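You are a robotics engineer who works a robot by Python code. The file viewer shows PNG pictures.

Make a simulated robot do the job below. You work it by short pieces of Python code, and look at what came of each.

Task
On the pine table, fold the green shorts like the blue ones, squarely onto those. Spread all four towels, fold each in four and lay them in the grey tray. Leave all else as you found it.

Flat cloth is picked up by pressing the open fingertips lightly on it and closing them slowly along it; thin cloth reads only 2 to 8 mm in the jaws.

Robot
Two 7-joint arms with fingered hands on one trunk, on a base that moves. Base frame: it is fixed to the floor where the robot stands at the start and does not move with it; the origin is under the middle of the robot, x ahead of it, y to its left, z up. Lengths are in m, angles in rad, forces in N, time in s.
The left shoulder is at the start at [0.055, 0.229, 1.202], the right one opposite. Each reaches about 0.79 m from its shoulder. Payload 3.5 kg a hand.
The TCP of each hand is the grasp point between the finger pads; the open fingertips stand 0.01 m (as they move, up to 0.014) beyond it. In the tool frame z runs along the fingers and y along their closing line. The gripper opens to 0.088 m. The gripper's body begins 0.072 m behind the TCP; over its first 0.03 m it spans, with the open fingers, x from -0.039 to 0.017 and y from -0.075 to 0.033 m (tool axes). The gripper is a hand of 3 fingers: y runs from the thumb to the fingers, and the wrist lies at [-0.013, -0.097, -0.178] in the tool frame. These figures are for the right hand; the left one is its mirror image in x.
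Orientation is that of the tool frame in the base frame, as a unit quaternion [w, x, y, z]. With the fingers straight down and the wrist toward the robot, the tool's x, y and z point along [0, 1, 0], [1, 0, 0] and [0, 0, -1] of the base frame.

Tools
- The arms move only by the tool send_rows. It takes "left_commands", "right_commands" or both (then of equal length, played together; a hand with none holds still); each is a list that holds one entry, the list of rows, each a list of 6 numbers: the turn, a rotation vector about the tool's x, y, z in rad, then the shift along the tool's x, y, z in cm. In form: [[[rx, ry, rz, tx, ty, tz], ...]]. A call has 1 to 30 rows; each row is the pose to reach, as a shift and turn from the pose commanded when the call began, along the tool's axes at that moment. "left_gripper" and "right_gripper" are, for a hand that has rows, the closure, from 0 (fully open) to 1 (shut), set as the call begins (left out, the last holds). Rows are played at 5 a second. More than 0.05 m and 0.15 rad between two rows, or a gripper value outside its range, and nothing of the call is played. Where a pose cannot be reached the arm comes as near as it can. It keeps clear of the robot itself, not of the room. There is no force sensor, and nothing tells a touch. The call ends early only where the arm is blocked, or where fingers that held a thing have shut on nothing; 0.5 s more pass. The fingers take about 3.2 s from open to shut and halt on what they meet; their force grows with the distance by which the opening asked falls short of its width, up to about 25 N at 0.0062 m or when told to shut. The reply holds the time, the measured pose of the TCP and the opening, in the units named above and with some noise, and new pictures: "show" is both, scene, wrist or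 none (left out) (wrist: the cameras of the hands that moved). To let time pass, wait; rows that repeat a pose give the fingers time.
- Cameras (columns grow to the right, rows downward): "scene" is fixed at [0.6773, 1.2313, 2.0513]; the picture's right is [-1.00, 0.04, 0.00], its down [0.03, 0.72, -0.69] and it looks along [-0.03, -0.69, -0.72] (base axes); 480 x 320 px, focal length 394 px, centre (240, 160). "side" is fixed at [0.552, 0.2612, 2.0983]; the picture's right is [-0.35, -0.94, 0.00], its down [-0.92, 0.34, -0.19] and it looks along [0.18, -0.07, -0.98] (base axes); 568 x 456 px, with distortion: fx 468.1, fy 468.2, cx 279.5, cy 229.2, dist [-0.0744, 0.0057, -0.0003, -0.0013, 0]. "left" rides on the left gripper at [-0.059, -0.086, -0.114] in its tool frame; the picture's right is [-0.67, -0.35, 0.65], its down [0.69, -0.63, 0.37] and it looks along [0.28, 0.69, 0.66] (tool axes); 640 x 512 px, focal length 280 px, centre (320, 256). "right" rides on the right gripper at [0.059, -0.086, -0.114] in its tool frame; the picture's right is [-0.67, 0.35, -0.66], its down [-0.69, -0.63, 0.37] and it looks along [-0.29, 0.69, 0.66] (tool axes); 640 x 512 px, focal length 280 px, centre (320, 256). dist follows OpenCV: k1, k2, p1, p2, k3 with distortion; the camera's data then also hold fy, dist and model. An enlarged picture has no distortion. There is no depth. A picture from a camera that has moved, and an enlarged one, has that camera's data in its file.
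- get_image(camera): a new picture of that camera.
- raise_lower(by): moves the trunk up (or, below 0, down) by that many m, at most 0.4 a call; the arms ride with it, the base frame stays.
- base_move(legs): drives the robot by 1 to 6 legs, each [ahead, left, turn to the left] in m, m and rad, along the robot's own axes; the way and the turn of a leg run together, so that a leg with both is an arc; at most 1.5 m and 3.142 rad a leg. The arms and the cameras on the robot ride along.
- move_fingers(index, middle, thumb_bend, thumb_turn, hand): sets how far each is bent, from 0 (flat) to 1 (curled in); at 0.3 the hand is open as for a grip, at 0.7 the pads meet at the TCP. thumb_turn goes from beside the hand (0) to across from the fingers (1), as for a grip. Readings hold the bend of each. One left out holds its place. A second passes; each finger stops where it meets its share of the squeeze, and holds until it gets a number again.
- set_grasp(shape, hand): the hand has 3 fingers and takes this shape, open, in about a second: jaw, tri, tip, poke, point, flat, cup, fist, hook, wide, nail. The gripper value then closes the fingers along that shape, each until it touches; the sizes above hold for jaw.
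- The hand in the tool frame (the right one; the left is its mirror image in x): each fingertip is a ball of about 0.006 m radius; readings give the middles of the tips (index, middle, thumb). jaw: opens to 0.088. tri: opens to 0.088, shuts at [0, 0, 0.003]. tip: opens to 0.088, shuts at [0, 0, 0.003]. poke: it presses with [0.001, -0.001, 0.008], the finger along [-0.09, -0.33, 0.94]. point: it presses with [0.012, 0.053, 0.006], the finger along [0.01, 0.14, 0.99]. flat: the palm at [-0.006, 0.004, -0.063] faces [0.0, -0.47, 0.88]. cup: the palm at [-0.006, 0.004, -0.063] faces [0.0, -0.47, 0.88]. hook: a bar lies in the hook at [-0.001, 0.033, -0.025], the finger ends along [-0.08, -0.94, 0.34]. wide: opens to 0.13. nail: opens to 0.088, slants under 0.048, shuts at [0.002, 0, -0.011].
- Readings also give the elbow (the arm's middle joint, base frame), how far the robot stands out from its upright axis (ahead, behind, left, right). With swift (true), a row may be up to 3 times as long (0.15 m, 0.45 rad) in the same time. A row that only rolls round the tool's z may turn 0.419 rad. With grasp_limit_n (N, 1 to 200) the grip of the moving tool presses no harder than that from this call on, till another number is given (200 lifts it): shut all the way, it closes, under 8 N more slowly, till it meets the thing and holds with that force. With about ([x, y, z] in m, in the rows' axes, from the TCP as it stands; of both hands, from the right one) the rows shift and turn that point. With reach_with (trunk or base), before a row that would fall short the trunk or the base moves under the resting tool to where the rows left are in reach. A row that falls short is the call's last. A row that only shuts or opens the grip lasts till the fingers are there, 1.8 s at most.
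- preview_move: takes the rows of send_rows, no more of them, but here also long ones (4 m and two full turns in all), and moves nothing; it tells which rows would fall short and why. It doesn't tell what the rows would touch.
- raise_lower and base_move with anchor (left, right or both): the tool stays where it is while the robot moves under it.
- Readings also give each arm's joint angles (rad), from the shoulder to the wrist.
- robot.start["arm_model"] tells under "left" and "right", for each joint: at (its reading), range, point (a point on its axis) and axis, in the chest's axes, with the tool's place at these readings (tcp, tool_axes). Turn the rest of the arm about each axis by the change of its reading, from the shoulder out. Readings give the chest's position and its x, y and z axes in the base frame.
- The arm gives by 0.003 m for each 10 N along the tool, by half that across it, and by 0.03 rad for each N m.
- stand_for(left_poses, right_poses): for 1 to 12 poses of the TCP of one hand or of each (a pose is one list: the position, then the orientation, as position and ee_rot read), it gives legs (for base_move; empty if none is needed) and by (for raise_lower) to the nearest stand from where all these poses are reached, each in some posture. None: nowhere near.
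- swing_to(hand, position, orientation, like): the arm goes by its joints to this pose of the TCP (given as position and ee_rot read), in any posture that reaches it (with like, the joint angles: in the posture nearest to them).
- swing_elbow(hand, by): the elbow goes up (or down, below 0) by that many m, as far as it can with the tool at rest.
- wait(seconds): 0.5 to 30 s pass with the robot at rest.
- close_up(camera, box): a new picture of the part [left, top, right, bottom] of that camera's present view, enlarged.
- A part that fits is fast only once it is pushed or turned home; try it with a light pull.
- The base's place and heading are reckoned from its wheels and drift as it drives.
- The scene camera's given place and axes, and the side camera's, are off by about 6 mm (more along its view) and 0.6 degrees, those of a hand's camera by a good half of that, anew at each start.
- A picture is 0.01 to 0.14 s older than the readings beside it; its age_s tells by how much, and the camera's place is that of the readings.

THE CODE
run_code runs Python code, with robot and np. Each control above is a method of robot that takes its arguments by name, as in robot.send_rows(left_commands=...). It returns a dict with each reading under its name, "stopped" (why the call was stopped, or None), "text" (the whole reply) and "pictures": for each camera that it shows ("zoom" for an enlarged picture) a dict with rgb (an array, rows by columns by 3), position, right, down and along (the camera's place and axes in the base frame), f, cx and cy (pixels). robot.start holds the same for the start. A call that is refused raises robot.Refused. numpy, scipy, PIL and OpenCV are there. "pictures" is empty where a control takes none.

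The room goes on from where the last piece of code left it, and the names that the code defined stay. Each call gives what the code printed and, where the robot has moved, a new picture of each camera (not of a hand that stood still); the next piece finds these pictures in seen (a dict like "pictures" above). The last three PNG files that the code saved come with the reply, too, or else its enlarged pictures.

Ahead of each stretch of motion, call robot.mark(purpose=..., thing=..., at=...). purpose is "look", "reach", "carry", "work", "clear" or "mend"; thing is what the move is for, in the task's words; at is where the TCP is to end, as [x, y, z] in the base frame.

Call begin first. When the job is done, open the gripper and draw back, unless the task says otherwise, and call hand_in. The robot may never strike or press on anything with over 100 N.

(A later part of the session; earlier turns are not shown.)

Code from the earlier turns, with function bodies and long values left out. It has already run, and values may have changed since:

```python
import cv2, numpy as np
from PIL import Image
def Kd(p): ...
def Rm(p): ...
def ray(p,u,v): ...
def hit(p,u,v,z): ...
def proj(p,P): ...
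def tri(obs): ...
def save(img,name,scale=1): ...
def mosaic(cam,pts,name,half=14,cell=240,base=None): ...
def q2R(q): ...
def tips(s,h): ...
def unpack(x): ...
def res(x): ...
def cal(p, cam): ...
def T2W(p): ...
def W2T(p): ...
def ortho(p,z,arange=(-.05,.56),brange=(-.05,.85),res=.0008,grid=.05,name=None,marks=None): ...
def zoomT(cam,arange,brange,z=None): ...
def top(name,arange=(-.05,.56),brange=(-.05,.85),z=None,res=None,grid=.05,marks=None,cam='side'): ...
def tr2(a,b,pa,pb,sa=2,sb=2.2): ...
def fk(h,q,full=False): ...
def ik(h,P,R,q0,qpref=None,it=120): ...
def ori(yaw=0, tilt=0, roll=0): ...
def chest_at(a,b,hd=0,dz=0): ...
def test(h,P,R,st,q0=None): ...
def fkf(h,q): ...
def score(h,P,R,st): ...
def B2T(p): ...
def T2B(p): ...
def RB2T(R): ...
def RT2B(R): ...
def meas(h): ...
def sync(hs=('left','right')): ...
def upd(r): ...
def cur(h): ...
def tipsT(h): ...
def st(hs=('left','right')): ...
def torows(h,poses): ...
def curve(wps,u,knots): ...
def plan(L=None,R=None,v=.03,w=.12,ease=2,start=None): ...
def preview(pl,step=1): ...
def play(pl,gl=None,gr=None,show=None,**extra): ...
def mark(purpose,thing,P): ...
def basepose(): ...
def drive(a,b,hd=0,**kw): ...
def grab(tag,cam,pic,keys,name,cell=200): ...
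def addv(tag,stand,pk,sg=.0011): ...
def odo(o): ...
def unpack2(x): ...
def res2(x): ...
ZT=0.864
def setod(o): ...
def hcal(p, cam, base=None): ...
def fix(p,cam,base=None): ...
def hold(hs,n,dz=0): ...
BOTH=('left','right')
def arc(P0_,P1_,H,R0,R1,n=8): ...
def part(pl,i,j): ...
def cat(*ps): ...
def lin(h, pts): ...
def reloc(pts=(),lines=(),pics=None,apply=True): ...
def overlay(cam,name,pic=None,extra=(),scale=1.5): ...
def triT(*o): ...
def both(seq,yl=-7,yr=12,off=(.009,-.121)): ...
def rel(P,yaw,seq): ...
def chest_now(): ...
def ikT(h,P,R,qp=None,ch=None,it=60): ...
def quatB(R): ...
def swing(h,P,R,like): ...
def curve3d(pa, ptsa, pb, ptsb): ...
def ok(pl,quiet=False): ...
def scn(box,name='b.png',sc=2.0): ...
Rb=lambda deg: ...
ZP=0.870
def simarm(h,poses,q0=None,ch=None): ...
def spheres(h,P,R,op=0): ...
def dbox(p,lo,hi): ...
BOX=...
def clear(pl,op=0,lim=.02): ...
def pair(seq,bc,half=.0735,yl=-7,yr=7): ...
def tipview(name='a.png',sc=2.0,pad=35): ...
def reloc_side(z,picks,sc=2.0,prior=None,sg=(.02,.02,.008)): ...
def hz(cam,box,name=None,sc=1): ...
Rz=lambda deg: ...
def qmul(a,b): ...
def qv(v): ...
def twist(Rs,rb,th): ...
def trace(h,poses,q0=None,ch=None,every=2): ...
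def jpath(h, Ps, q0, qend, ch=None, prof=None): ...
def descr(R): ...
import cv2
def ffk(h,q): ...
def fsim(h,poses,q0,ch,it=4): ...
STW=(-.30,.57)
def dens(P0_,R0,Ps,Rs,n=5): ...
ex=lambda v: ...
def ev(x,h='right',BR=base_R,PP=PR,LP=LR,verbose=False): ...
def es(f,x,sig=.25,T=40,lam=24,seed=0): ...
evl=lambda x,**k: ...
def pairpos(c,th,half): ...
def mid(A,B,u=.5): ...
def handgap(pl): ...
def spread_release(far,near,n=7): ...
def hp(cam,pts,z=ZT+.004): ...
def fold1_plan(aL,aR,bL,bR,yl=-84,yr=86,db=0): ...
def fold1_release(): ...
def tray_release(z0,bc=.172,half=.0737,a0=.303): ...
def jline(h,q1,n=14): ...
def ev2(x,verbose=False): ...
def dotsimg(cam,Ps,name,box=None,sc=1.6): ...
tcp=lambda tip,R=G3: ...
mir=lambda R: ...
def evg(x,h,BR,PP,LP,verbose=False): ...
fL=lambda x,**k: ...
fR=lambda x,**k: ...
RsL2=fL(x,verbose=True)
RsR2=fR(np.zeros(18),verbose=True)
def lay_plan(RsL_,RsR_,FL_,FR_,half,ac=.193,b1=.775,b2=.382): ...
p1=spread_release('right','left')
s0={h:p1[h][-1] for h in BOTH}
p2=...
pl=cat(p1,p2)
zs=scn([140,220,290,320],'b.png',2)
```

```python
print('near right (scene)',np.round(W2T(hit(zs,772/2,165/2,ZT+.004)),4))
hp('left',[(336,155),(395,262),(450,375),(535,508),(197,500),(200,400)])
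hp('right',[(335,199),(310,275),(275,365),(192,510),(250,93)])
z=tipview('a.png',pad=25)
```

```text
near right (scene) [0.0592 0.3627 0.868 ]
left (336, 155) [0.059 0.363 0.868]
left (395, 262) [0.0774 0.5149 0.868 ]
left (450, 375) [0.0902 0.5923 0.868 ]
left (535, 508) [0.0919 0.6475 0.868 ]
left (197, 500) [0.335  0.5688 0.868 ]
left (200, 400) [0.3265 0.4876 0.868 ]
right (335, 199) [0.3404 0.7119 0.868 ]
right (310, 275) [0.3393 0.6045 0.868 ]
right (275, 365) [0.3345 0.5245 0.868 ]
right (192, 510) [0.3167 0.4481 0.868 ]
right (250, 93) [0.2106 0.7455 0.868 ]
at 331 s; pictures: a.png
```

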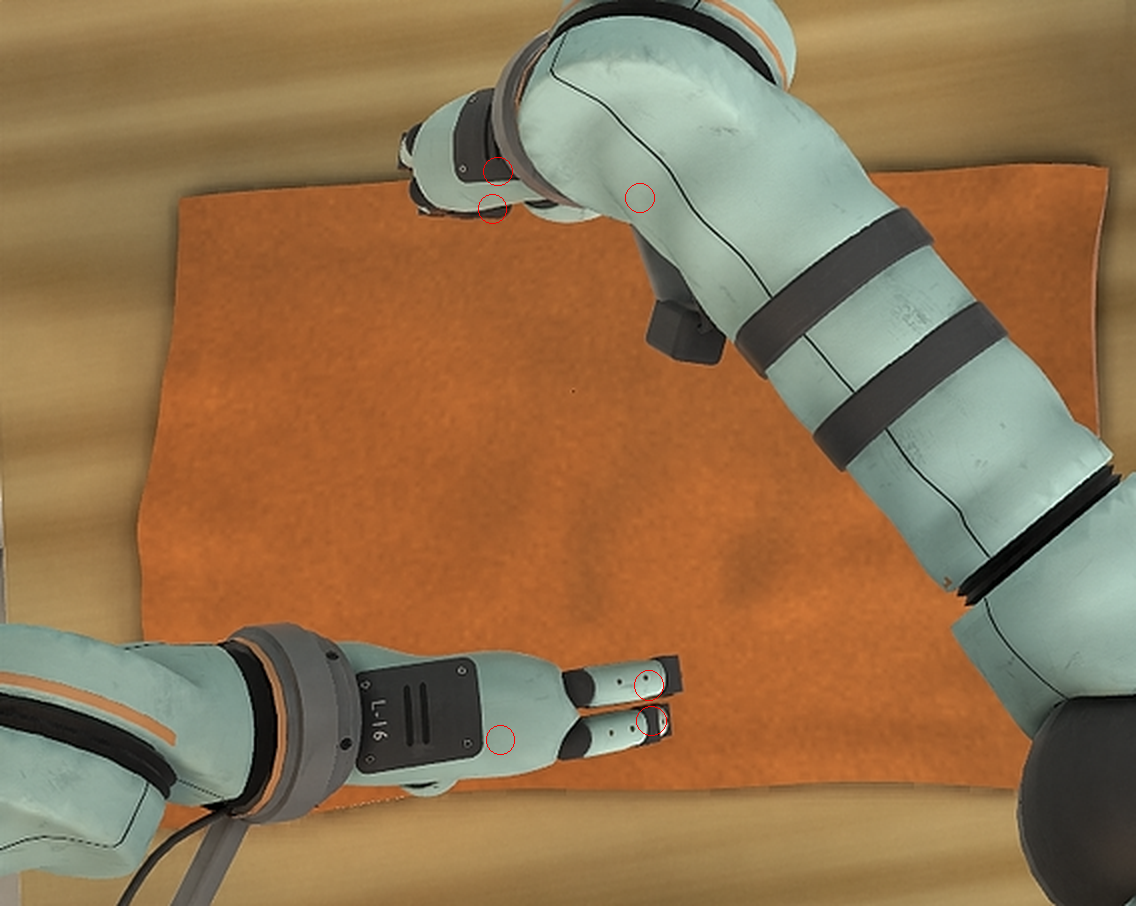

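```python
mark('reach','orange towel (first fold)',(.209,.54,ZP))
pl=plan(L=[((.1075,.5505,.895),ori(-90)),((.107,.5495,ZP),ori(-90))],R=[((.311,.534,.895),ori(80)),((.3105,.532,ZP),ori(80))],v=.02)
r=play(pl)
r=play(hold(BOTH,7),gl=1,gr=1,grasp_limit_n=10); st()
top('a.png',(-.02,.42),(.28,.84))
def fold1_plan_m(aR,aL,bR,bL,am2=None,yr=84,yl=-86,bs=1.14):
    bm=(bL+bR)/2; am=(aL+aR)/2; am2=am if am2 is None else am2; half=np.hypot(aL-aR,bL-bR)/2-.0003; sk=(bR-bL)/2
    seq=[(bm+.007,.92,2,.9),(bs-.52,1.025,16,.4),(bs-.445,1.062,34,0),(bs-.448,1.036,40,0),(bs-.50,1.016,40,0),(bs-.59,.947,36,0),(bs-.655,.888,30,0)]
    return plan(R=[((am2+(am-am2)*k+half,b+sk*k,z),ori(yr,t)) for b,z,t,k in seq],L=[((am2+(am-am2)*k-half,b-sk*k,z),ori(yl,-t)) for b,z,t,k in seq])
pl=fold1_plan_m(.3105,.107,.532,.5495,am2=.20,bs=1.135)
simarm('right',pl['right']); simarm('left',pl['left']); print(len(pl['left']),handgap(pl)); clear(pl); print(ok(pl))
```

```text
left T [0.1077 0.5485 0.873 ] err [ 0.7 -1.   3. ] [ 0.    -0.004  0.   ] open 0.0 bend [0.68, 0.7, 0.7, 1.0] 
    q [1.452, 0.73, -1.553, 1.822, 1.735, -0.717, -0.068] elbow [0.05 0.91 1.15] tipz [0.8693 0.8694 0.87  ]
right T [0.3106 0.5316 0.8728] err [ 0.1 -0.4  2.8] [-0.002 -0.004  0.001] open 0.0 bend [0.69, 0.7, 0.7, 1.0] 
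    q [1.185, 0.326, -0.625, 0.831, 1.763, -1.459, -0.541] elbow [0.04 0.31 1.06] tipz [0.8685 0.8689 0.87  ]
t 335.9 chest [-0.2912  0.566   1.1713]
right sim q [ 0.97  0.38 -0.26  0.81  2.15 -1.57 -0.97] elbow [0.01 0.27 1.01] min elbow z 1.01 limit margin 0.52 err 0.0
left sim q [ 1.79  0.24 -1.7   1.42  2.06 -1.22  0.33] elbow [0.06 0.74 1.2 ] min elbow z 1.15 limit margin 0.45 err 0.0
21 0.101
left {'table': (0.007, 0, 5)}
right {'lwall': (0.005, 20, 12), 'table': (0.007, 0, 5)}
True
at 336 s; pictures: scene, right, left, side, a.png
```

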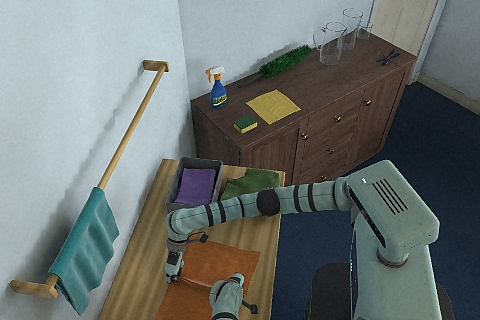

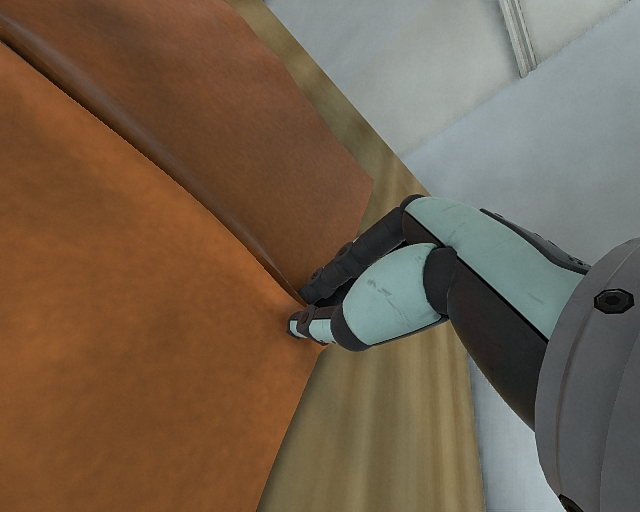

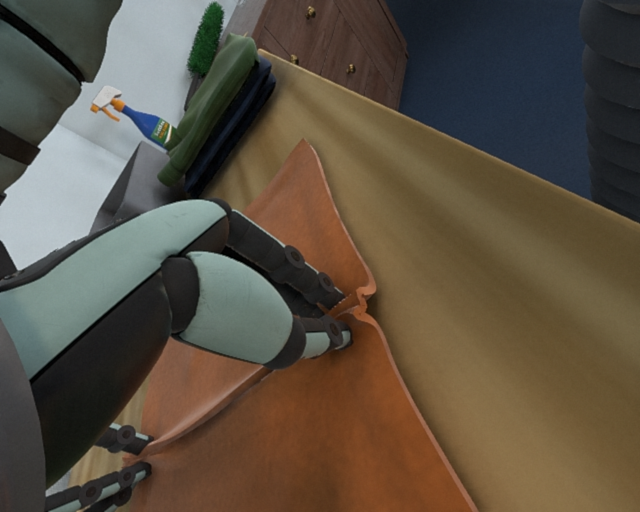

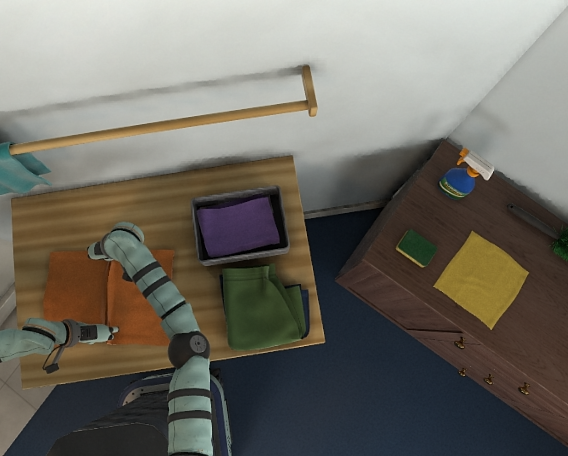

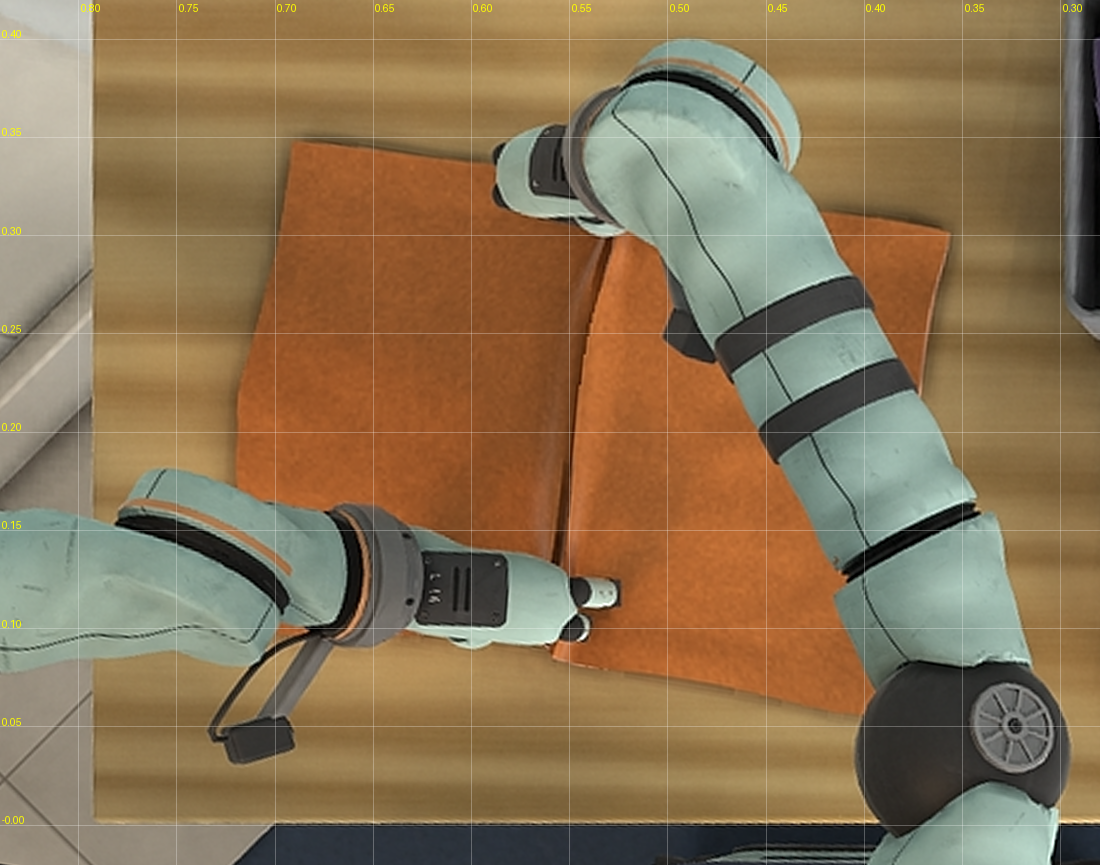

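```python
def fold1_plan_m(aR,aL,bR,bL,am2=None,yr=84,yl=-86,bs=1.16):
    bm=(bL+bR)/2; am=(aL+aR)/2; am2=am if am2 is None else am2; half=np.hypot(aL-aR,bL-bR)/2-.0003; sk=(bR-bL)/2
    seq=[(bm+.008,.92,2,2,.9),(bs-.55,1.025,16,16,.4),(bs-.45,1.062,32,34,0),(bs-.448,1.036,36,40,0),(bs-.50,1.016,36,40,0),(bs-.59,.947,30,36,0),(bs-.655,.888,23,30,0)]
    return plan(R=[((am2+(am-am2)*k+half,b+sk*k,z),ori(yr,t)) for b,z,t,t2,k in seq],L=[((am2+(am-am2)*k-half,b-sk*k,z),ori(yl,-t2)) for b,z,t,t2,k in seq])
pl=fold1_plan_m(.3105,.107,.532,.5495,am2=.197)
simarm('right',pl['right']); simarm('left',pl['left']); print(len(pl['left']),handgap(pl)); clear(pl,lim=.06)
assert ok(pl)
mark('work','orange towel (first fold)',(.197,.505,.888))
r=play(pl); st()
top('a.png',(-.02,.42),(.36,.80)); zs=scn([140,220,290,320],'b.png',2)
```

```text
right sim q [ 1.    0.37 -0.36  0.9   2.03 -1.5  -0.85] elbow [0.02 0.28 1.01] min elbow z 1.01 limit margin 0.5 err 0.0
left sim q [ 1.78  0.32 -1.7   1.53  2.02 -1.21  0.35] elbow [0.07 0.76 1.2 ] min elbow z 1.15 limit margin 0.46 err 0.0
21 0.097
left {'table': (0.007, 0, 0)}
right {'nearwall': (0.054, 20, 12), 'lwall': (0.043, 20, 12), 'table': (0.007, 0, 0)}
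left T [0.0953 0.5034 0.8875] err [ 0.1 -1.6 -0.5] [0.    0.004 0.   ] open 0.0 bend [0.7, 0.71, 0.7, 1.0] 
    q [1.791, 0.321, -1.7, 1.545, 2.018, -1.208, 0.37] elbow [0.07 0.76 1.21] tipz [0.8829 0.8826 0.8905]
right T [0.2995 0.504  0.8874] err [ 0.6 -1.  -0.6] [-0.001 -0.002  0.001] open 0.0 bend [0.66, 0.69, 0.7, 1.0] 
    q [0.984, 0.391, -0.365, 0.942, 2.035, -1.492, -0.829] elbow [0.01 0.27 1.01] tipz [0.8859 0.8867 0.8807]
t 341.1 chest [-0.2888  0.5647  1.1706]
at 341 s; pictures: scene, right, left, side, a.png, b.png
```

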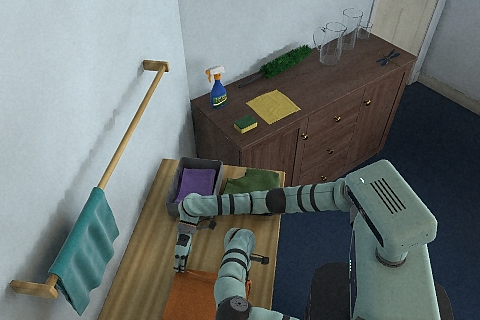

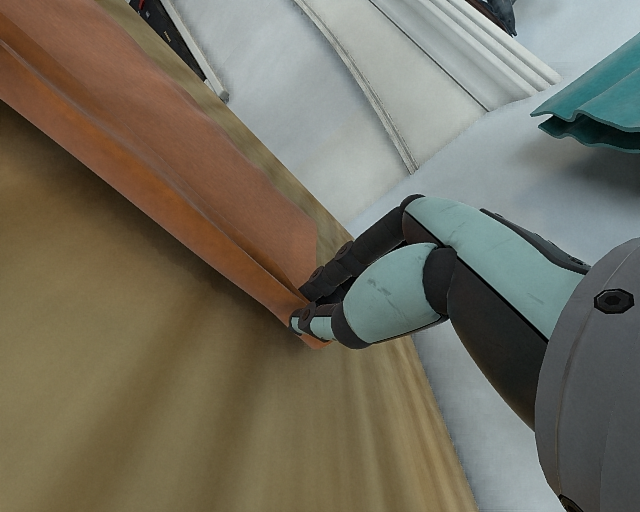

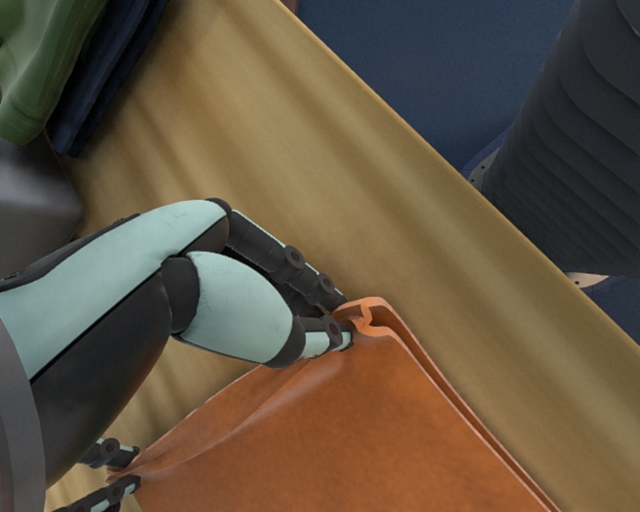

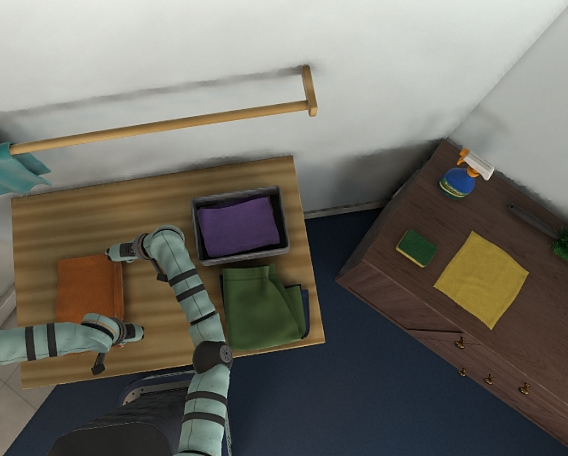

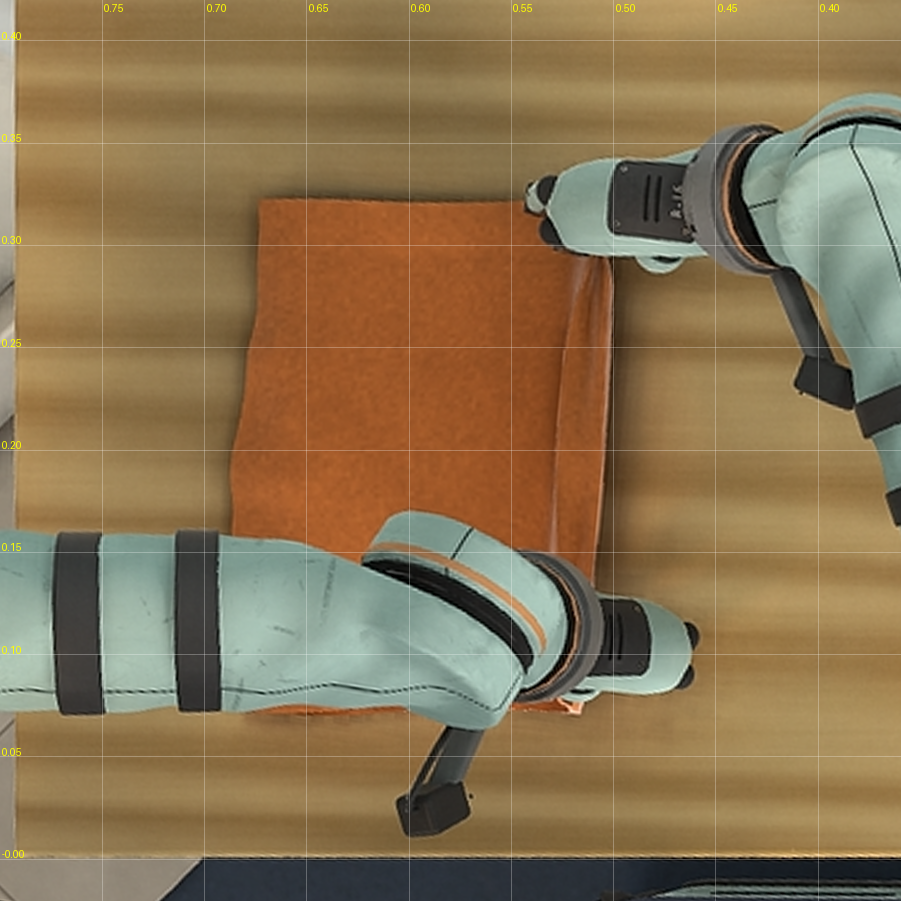

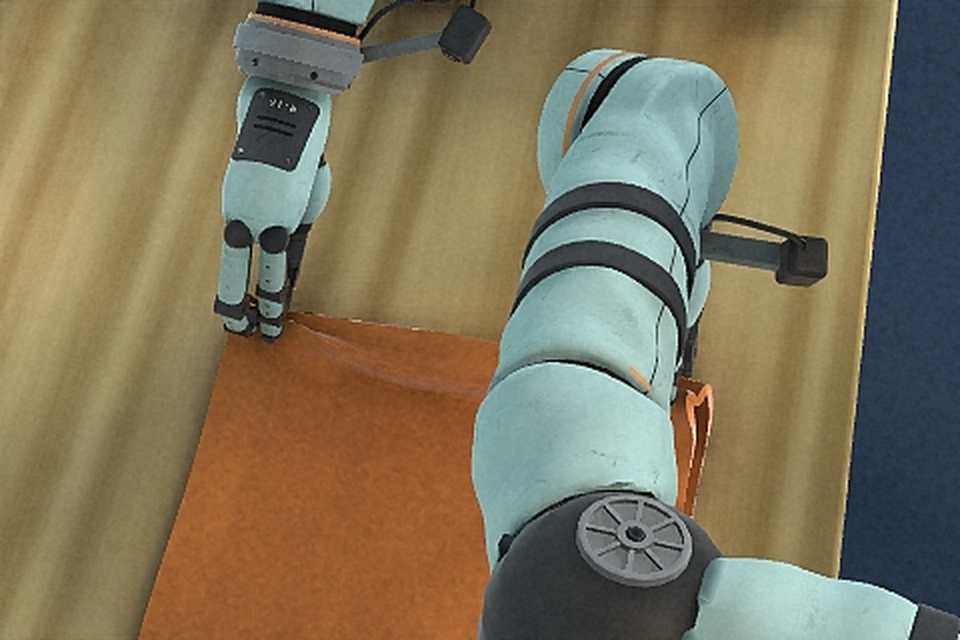

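```python
def fold1_release(s=1):
    d=[(0,0,.001),(0,0,.002),(0,.001,.004),(0,.003,.006),(0,.006,.008),(0,.009,.012),(0,.011,.022),(0,.011,.038)]
    return {h:lin(h,[((x[0],s*x[1],x[2]),None) for x in d]) for h in BOTH}
p1=fold1_release(-1); s0={h:p1[h][-1] for h in BOTH}
p2=plan(R=[((.285,.487,.965),ori(62,14)),((.225,.498,.96),ori(24,4)),((.197,.514,.93),ori(11))],L=[((.105,.56,.965),ori(-66,-18)),((.17,.65,.96),ori(-24,-4)),((.197,.661,.93),ori(-10))],start=s0,ease=1,w=.13)
pl=cat(p1,p2); print(handgap(pl)); simarm('right',pl['right']); simarm('left',pl['left']); clear(pl,op=.022,lim=.05)
assert ok(pl) and handgap(pl)>.012
mark('reach','orange towel (second fold)',(.197,.588,.93))
r=play(pl,gl=.5,gr=.5); st()
top('a.png',(-.02,.42),(.36,.80)); zs=scn([140,220,290,320],'b.png',2)
```

```text
0.019
right sim q [ 0.97  0.56 -0.8   1.95  1.16 -1.97  1.63] elbow [0.01 0.23 1.02] min elbow z 1.01 limit margin 0.57 err 0.0
left sim q [ 1.76  0.93 -1.81  2.02  1.15 -1.15  1.94] elbow [0.03 0.93 1.24] min elbow z 1.21 limit margin 0.43 err 0.0
left {'table': (0.002, 0, 4)}
right {'lwall': (0.044, 0, 12), 'table': (0.003, 0, 0)}
left T [0.1968 0.6606 0.9299] err [-0.2 -0.4 -0.1] [0.001 0.001 0.005] open 0.0433 bend [0.5, 0.5, 0.51, 1.0] 
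    q [1.763, 0.923, -1.801, 2.03, 1.164, -1.169, 1.957] elbow [0.03 0.93 1.24] tipz [0.9272 0.9266 0.9273]
right T [0.1979 0.5138 0.9294] err [ 0.9 -0.2 -0.6] [ 0.001 -0.006 -0.004] open 0.0441 bend [0.5, 0.5, 0.5, 1.0] 
    q [0.955, 0.555, -0.787, 1.96, 1.154, -1.977, 1.627] elbow [0.   0.23 1.01] tipz [0.9254 0.9261 0.9264]
t 346.3 chest [-0.2894  0.5658  1.1706]
at 346 s; pictures: scene, right, left, side, a.png, b.png
```

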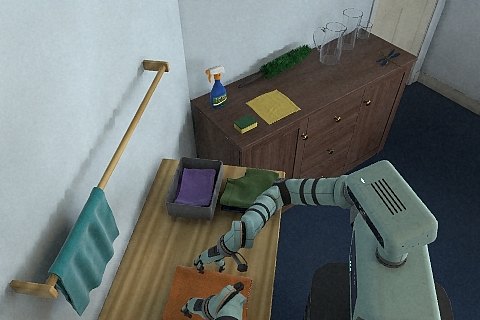

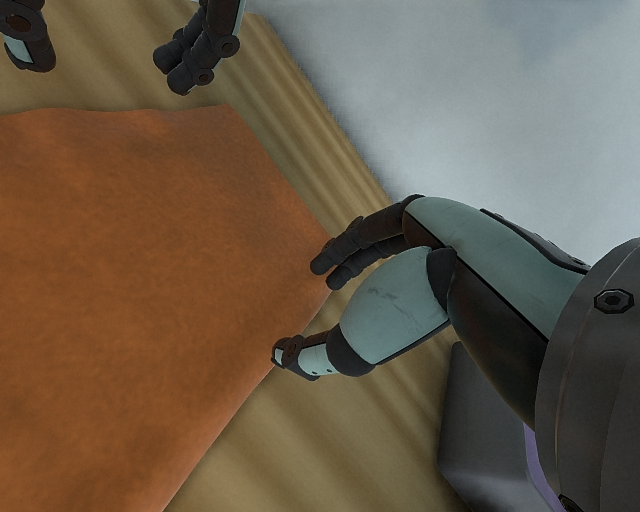

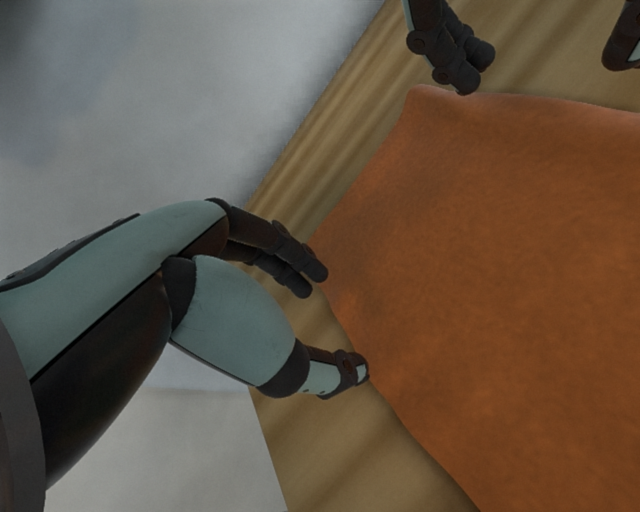

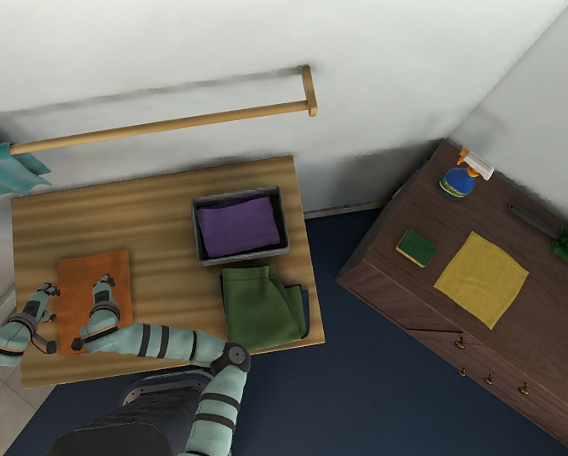

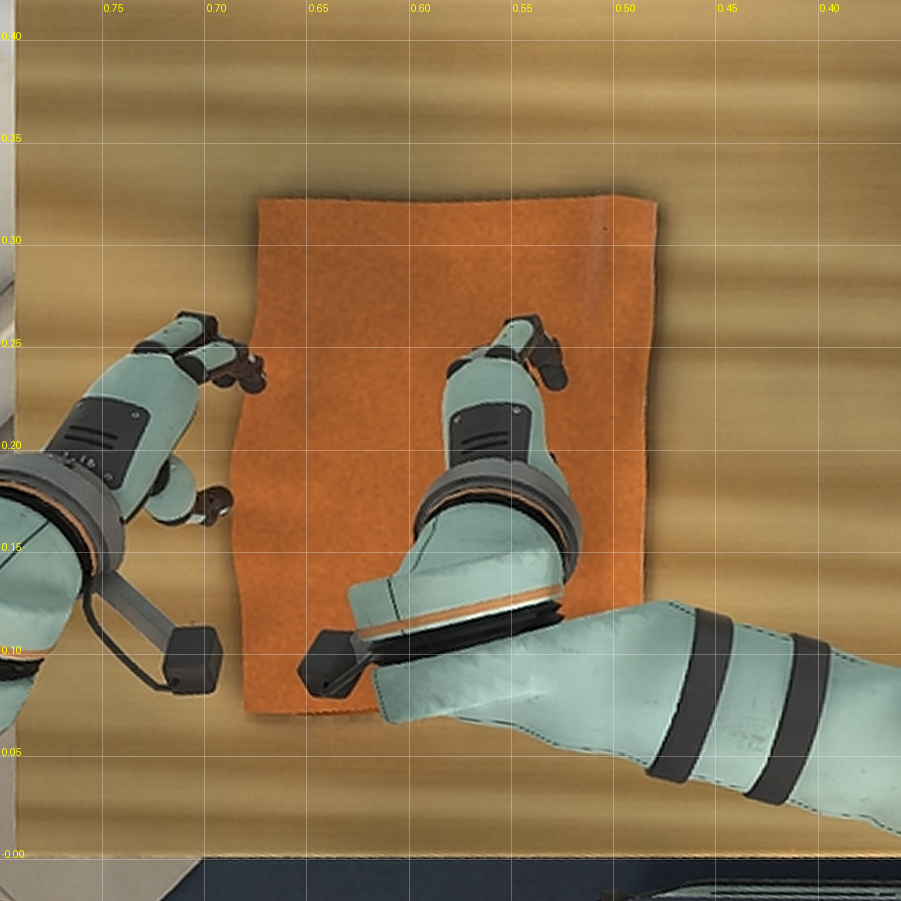

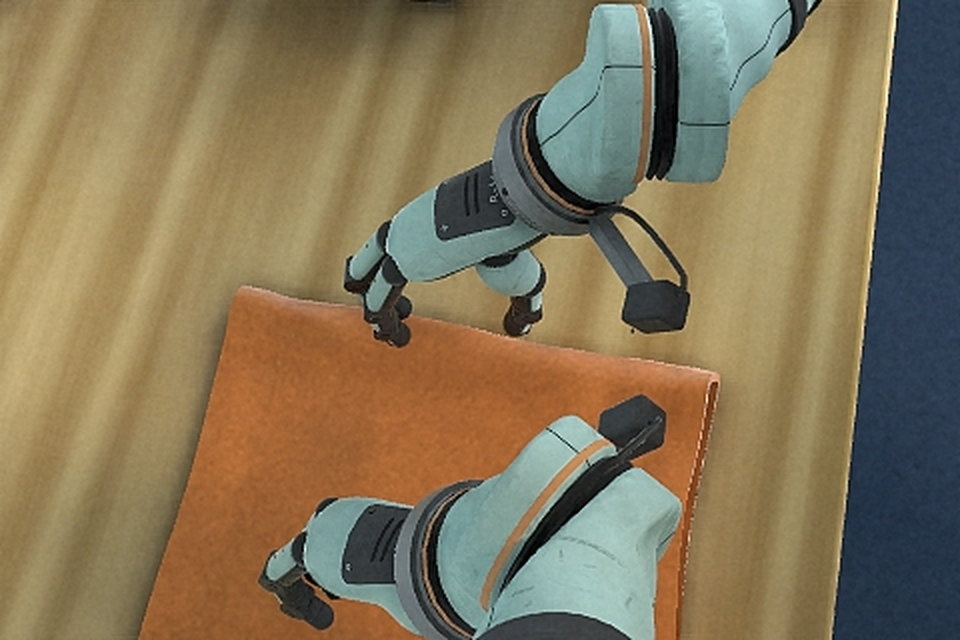

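```python
p=top('a.png',(.04,.35),(.58,.74))
im=np.array(Image.open('a.png').convert('RGB')).astype(float)
g=im@[.3,.59,.11]; m=(im[...,0]>im[...,1]*1.6)
g2=cv2.GaussianBlur(g,(0,0),6); lo,hi=np.percentile(g2[m],[3,97]); Image.fromarray(np.clip((g2-lo)/(hi-lo)*255,0,255).astype('uint8')).save('b.png')
zl=hz('right',[0,60,260,220],'c.png',1.5)
```

```text
at 346 s; pictures: a.png, b.png, c.png
```

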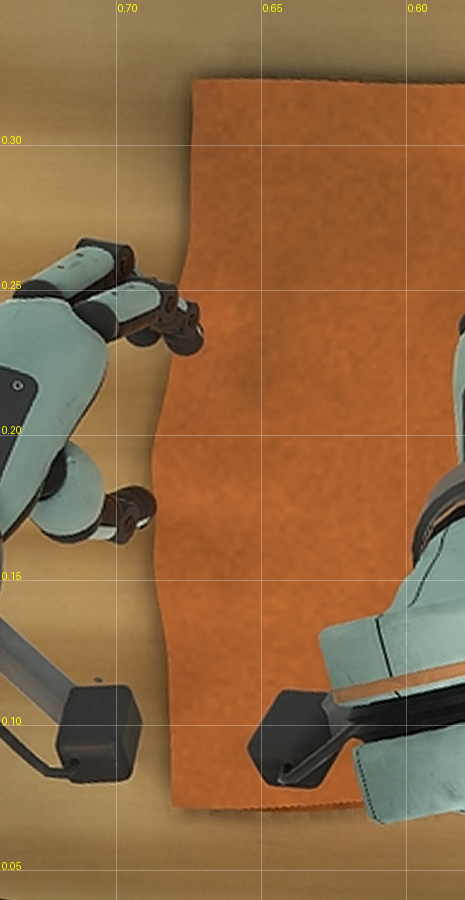

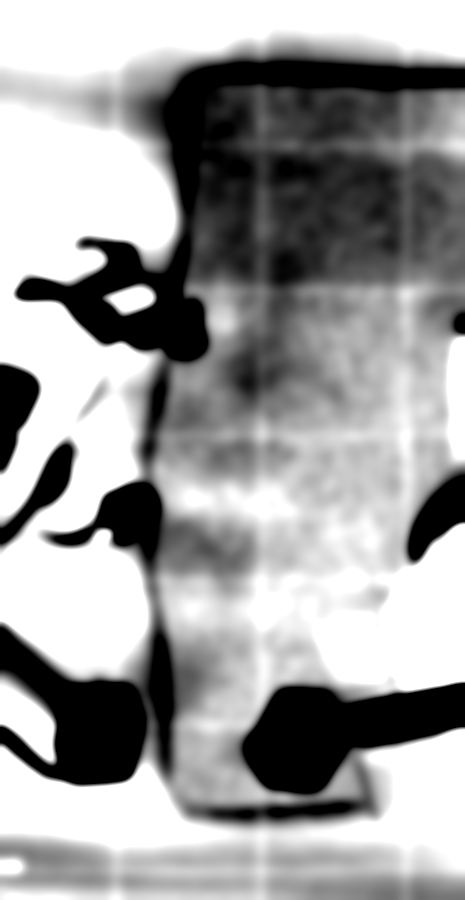

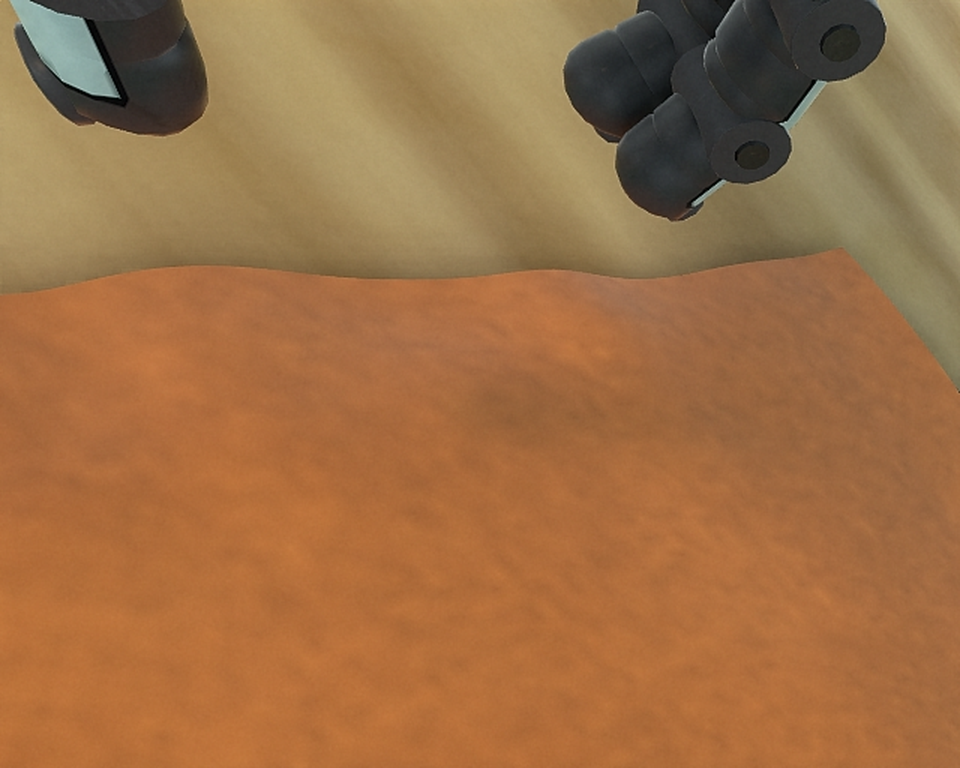

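```python
mark('reach','orange towel (second fold)',(.196,.573,ZP))
pl=plan(L=[((.196,.648,.895),ori(-8)),((.196,.646,ZP+.001),ori(-8))],R=[((.1965,.502,.895),ori(10)),((.1965,.5,ZP+.001),ori(10))],v=.02); print(handgap(pl)); simarm('right',pl['right'])
r=play(pl)
r=play(hold(BOTH,7),gl=1,gr=1,grasp_limit_n=10); st()
top('a.png',(-.02,.42),(.36,.80))
pl=plan(**pair([(.197,.93,4),(.235,1.025,30),(.29,1.068,52)],.573,.073,-9,9)); simarm('right',pl['right']); simarm('left',pl['left']); print(handgap(pl))
```

```text
0.013
right sim q [ 0.85  0.57 -0.84  1.9   0.97 -1.79  1.53] elbow [-0.02  0.22  0.99] min elbow z 0.99 limit margin 0.57 err 0.0
left T [0.196  0.6453 0.875 ] err [ 0.  -0.7  4. ] [0.    0.    0.003] open 0.0 bend [0.7, 0.7, 0.64, 1.0] 
    q [1.651, 0.794, -1.827, 1.932, 1.037, -1.189, 2.075] elbow [0.05 0.91 1.2 ] tipz [0.8725 0.8708 0.8717]
right T [0.1964 0.5004 0.8745] err [-0.1  0.4  3.5] [ 0.001 -0.006  0.001] open 0.0084 bend [0.7, 0.69, 0.63, 1.0] 
    q [0.845, 0.571, -0.838, 1.913, 0.97, -1.792, 1.534] elbow [-0.02  0.22  0.99] tipz [0.8716 0.8714 0.8721]
t 351.7 chest [-0.292   0.5661  1.1719]
right sim q [ 0.96  0.69 -0.86  2.01  0.11 -1.38  1.65] elbow [-0.    0.19  1.03] min elbow z 0.99 limit margin 0.38 err 0.0
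left sim q [ 1.67  0.93 -1.73  2.04  0.3  -1.54  2.48] elbow [0.03 0.94 1.22] min elbow z 1.21 limit margin 0.35 err 0.0
0.013
at 352 s; pictures: scene, right, left, side, a.png
```

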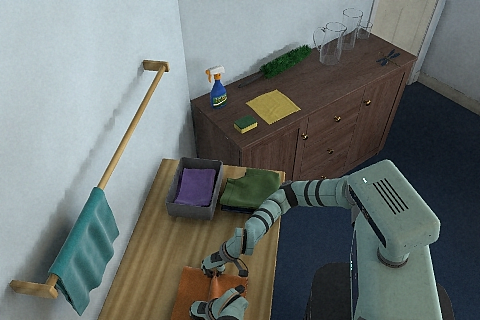

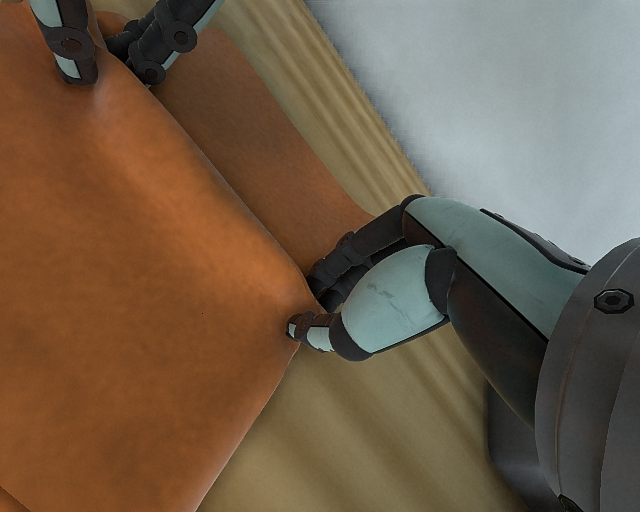

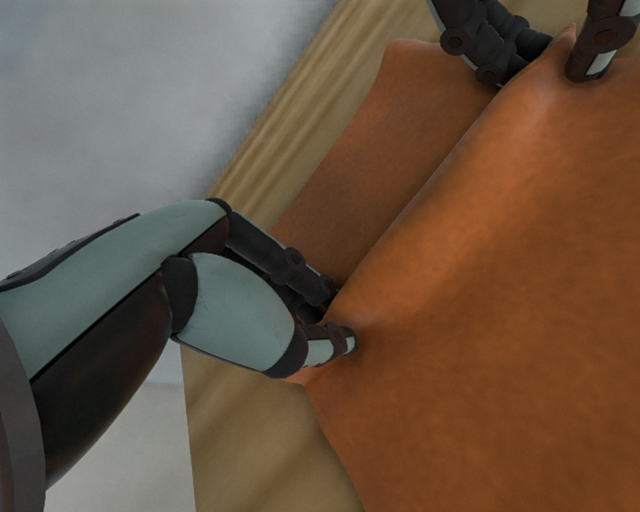

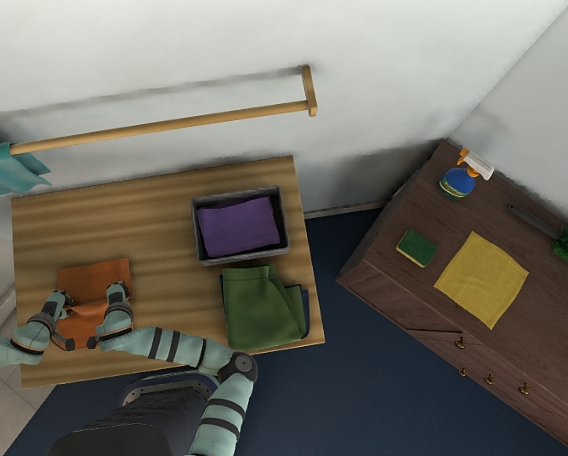

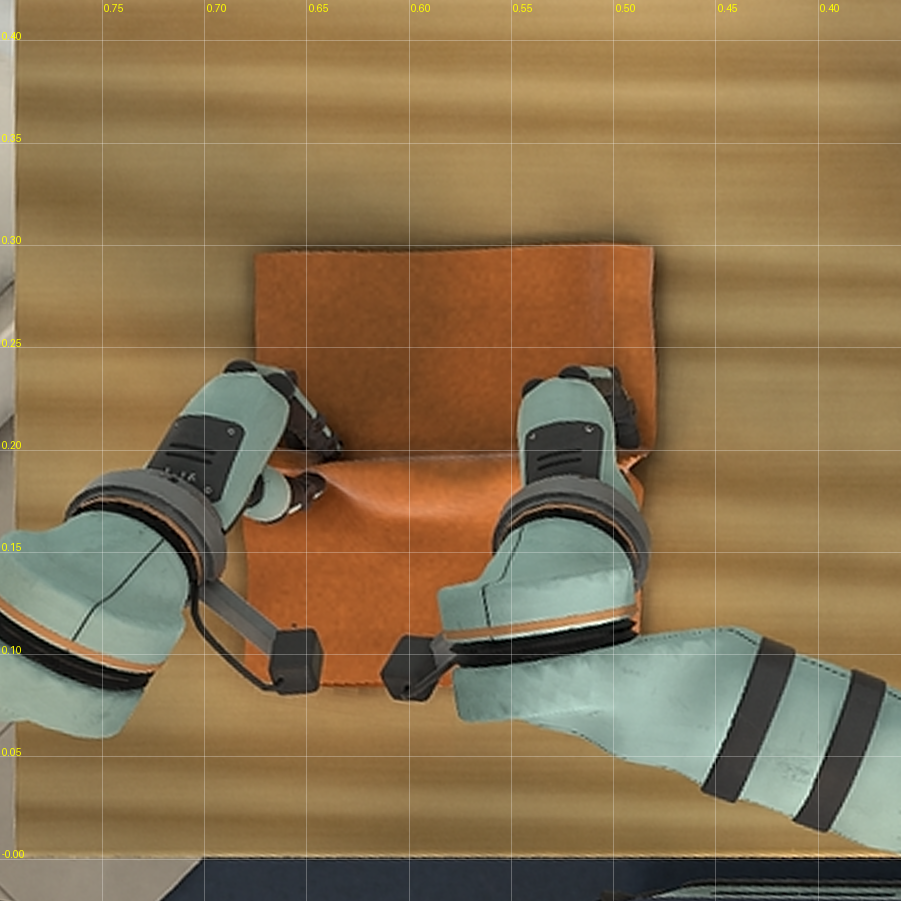

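```python
assert ok(pl)
mark('work','orange towel (second fold)',(.29,.573,1.068))
r=play(pl); st(); scn([130,190,270,320],'b.png',2); z=tipview('a.png',pad=40)
```

```text
left T [0.2901 0.6455 1.0683] err [ 0.1 -0.5  0.3] [ 0.001  0.001 -0.003] open 0.0 bend [0.69, 0.7, 0.64, 1.0] 
    q [1.682, 0.934, -1.731, 2.058, 0.312, -1.555, 2.478] elbow [0.03 0.94 1.23] tipz [1.0676 1.07   1.0554]
right T [0.2903 0.4994 1.0675] err [ 0.3 -0.6 -0.5] [-0.002  0.001 -0.001] open 0.0006 bend [0.69, 0.69, 0.66, 1.0] 
    q [0.96, 0.695, -0.85, 2.035, 0.122, -1.403, 1.646] elbow [-0.    0.19  1.03] tipz [1.0687 1.0694 1.0569]
t 354.3 chest [-0.2895  0.5658  1.1714]
at 355 s; pictures: scene, right, left, side, b.png, a.png
```

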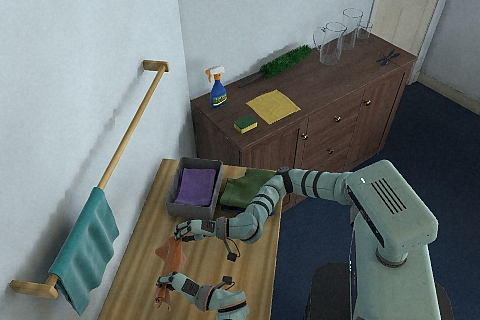

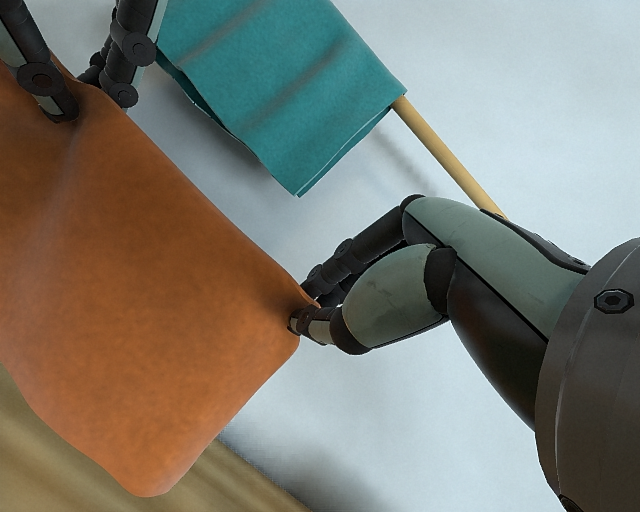

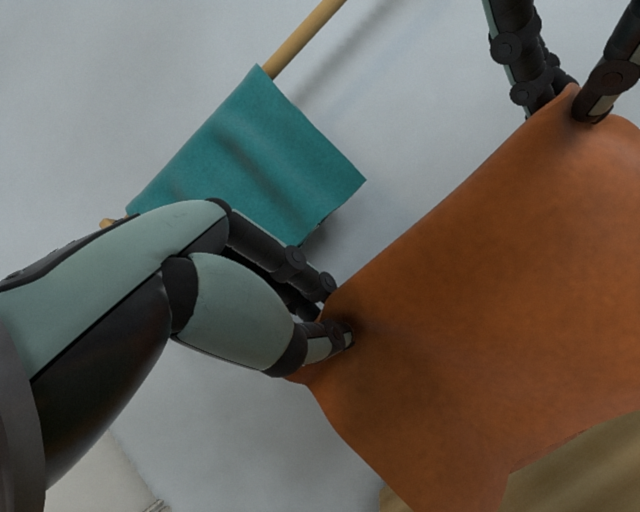

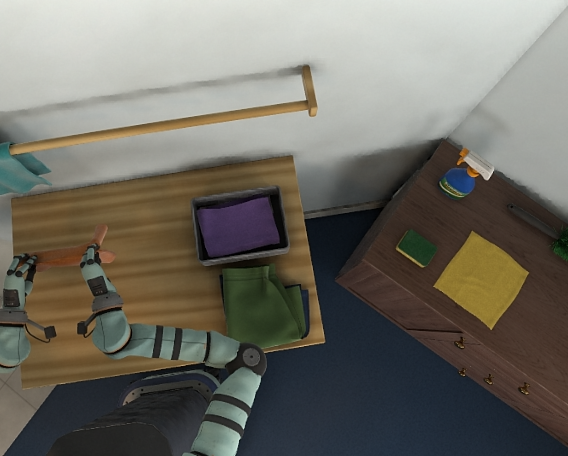

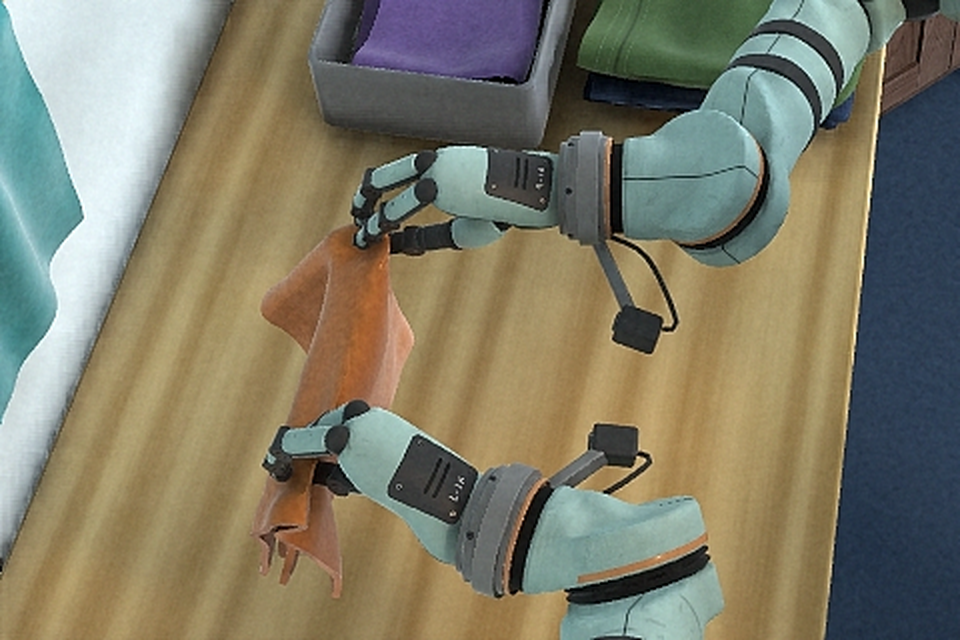

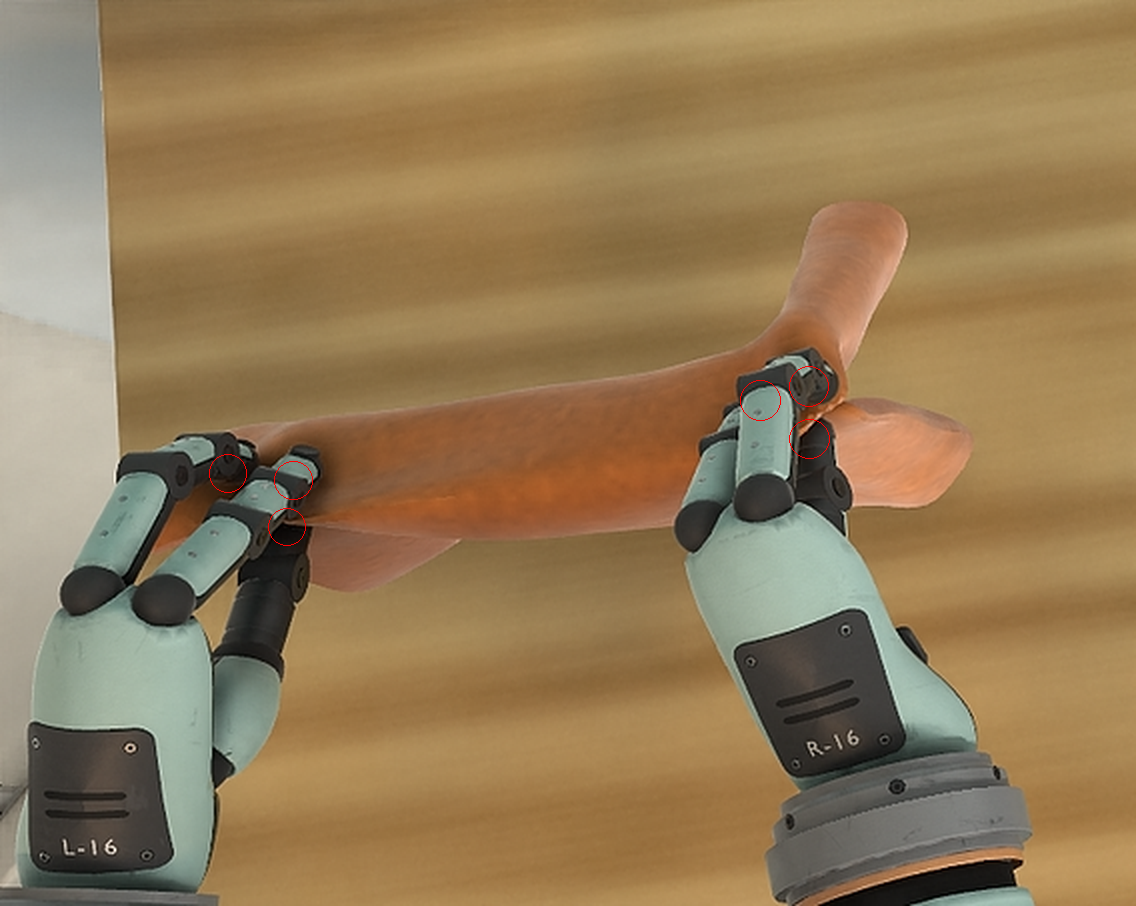

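```python
mark('carry','orange towel',(.30,.16,1.068))
drive(-.29,.155); st()
z=tipview('a.png',pad=40); scn([140,120,260,230],'b.png',2)
```

```text
base [-0.2891  0.1554  0.0055]
left T [0.2963 0.2362 1.0678] err [0. 0. 0.] [0. 0. 0.] open 0.0 bend [0.69, 0.7, 0.64, 1.0] 
    q [1.682, 0.934, -1.731, 2.058, 0.312, -1.555, 2.478] elbow [0.04 0.53 1.23] tipz [1.0671 1.0695 1.0549]
right T [0.2965 0.0903 1.0673] err [0. 0. 0.] [0. 0. 0.] open 0.0004 bend [0.69, 0.69, 0.66, 1.0] 
    q [0.96, 0.695, -0.85, 2.037, 0.124, -1.405, 1.646] elbow [ 0.   -0.21  1.03] tipz [1.0685 1.0691 1.0567]
t 358.3 chest [-0.2833  0.1549  1.1714]
at 359 s; pictures: scene, right, left, side, a.png, b.png
```

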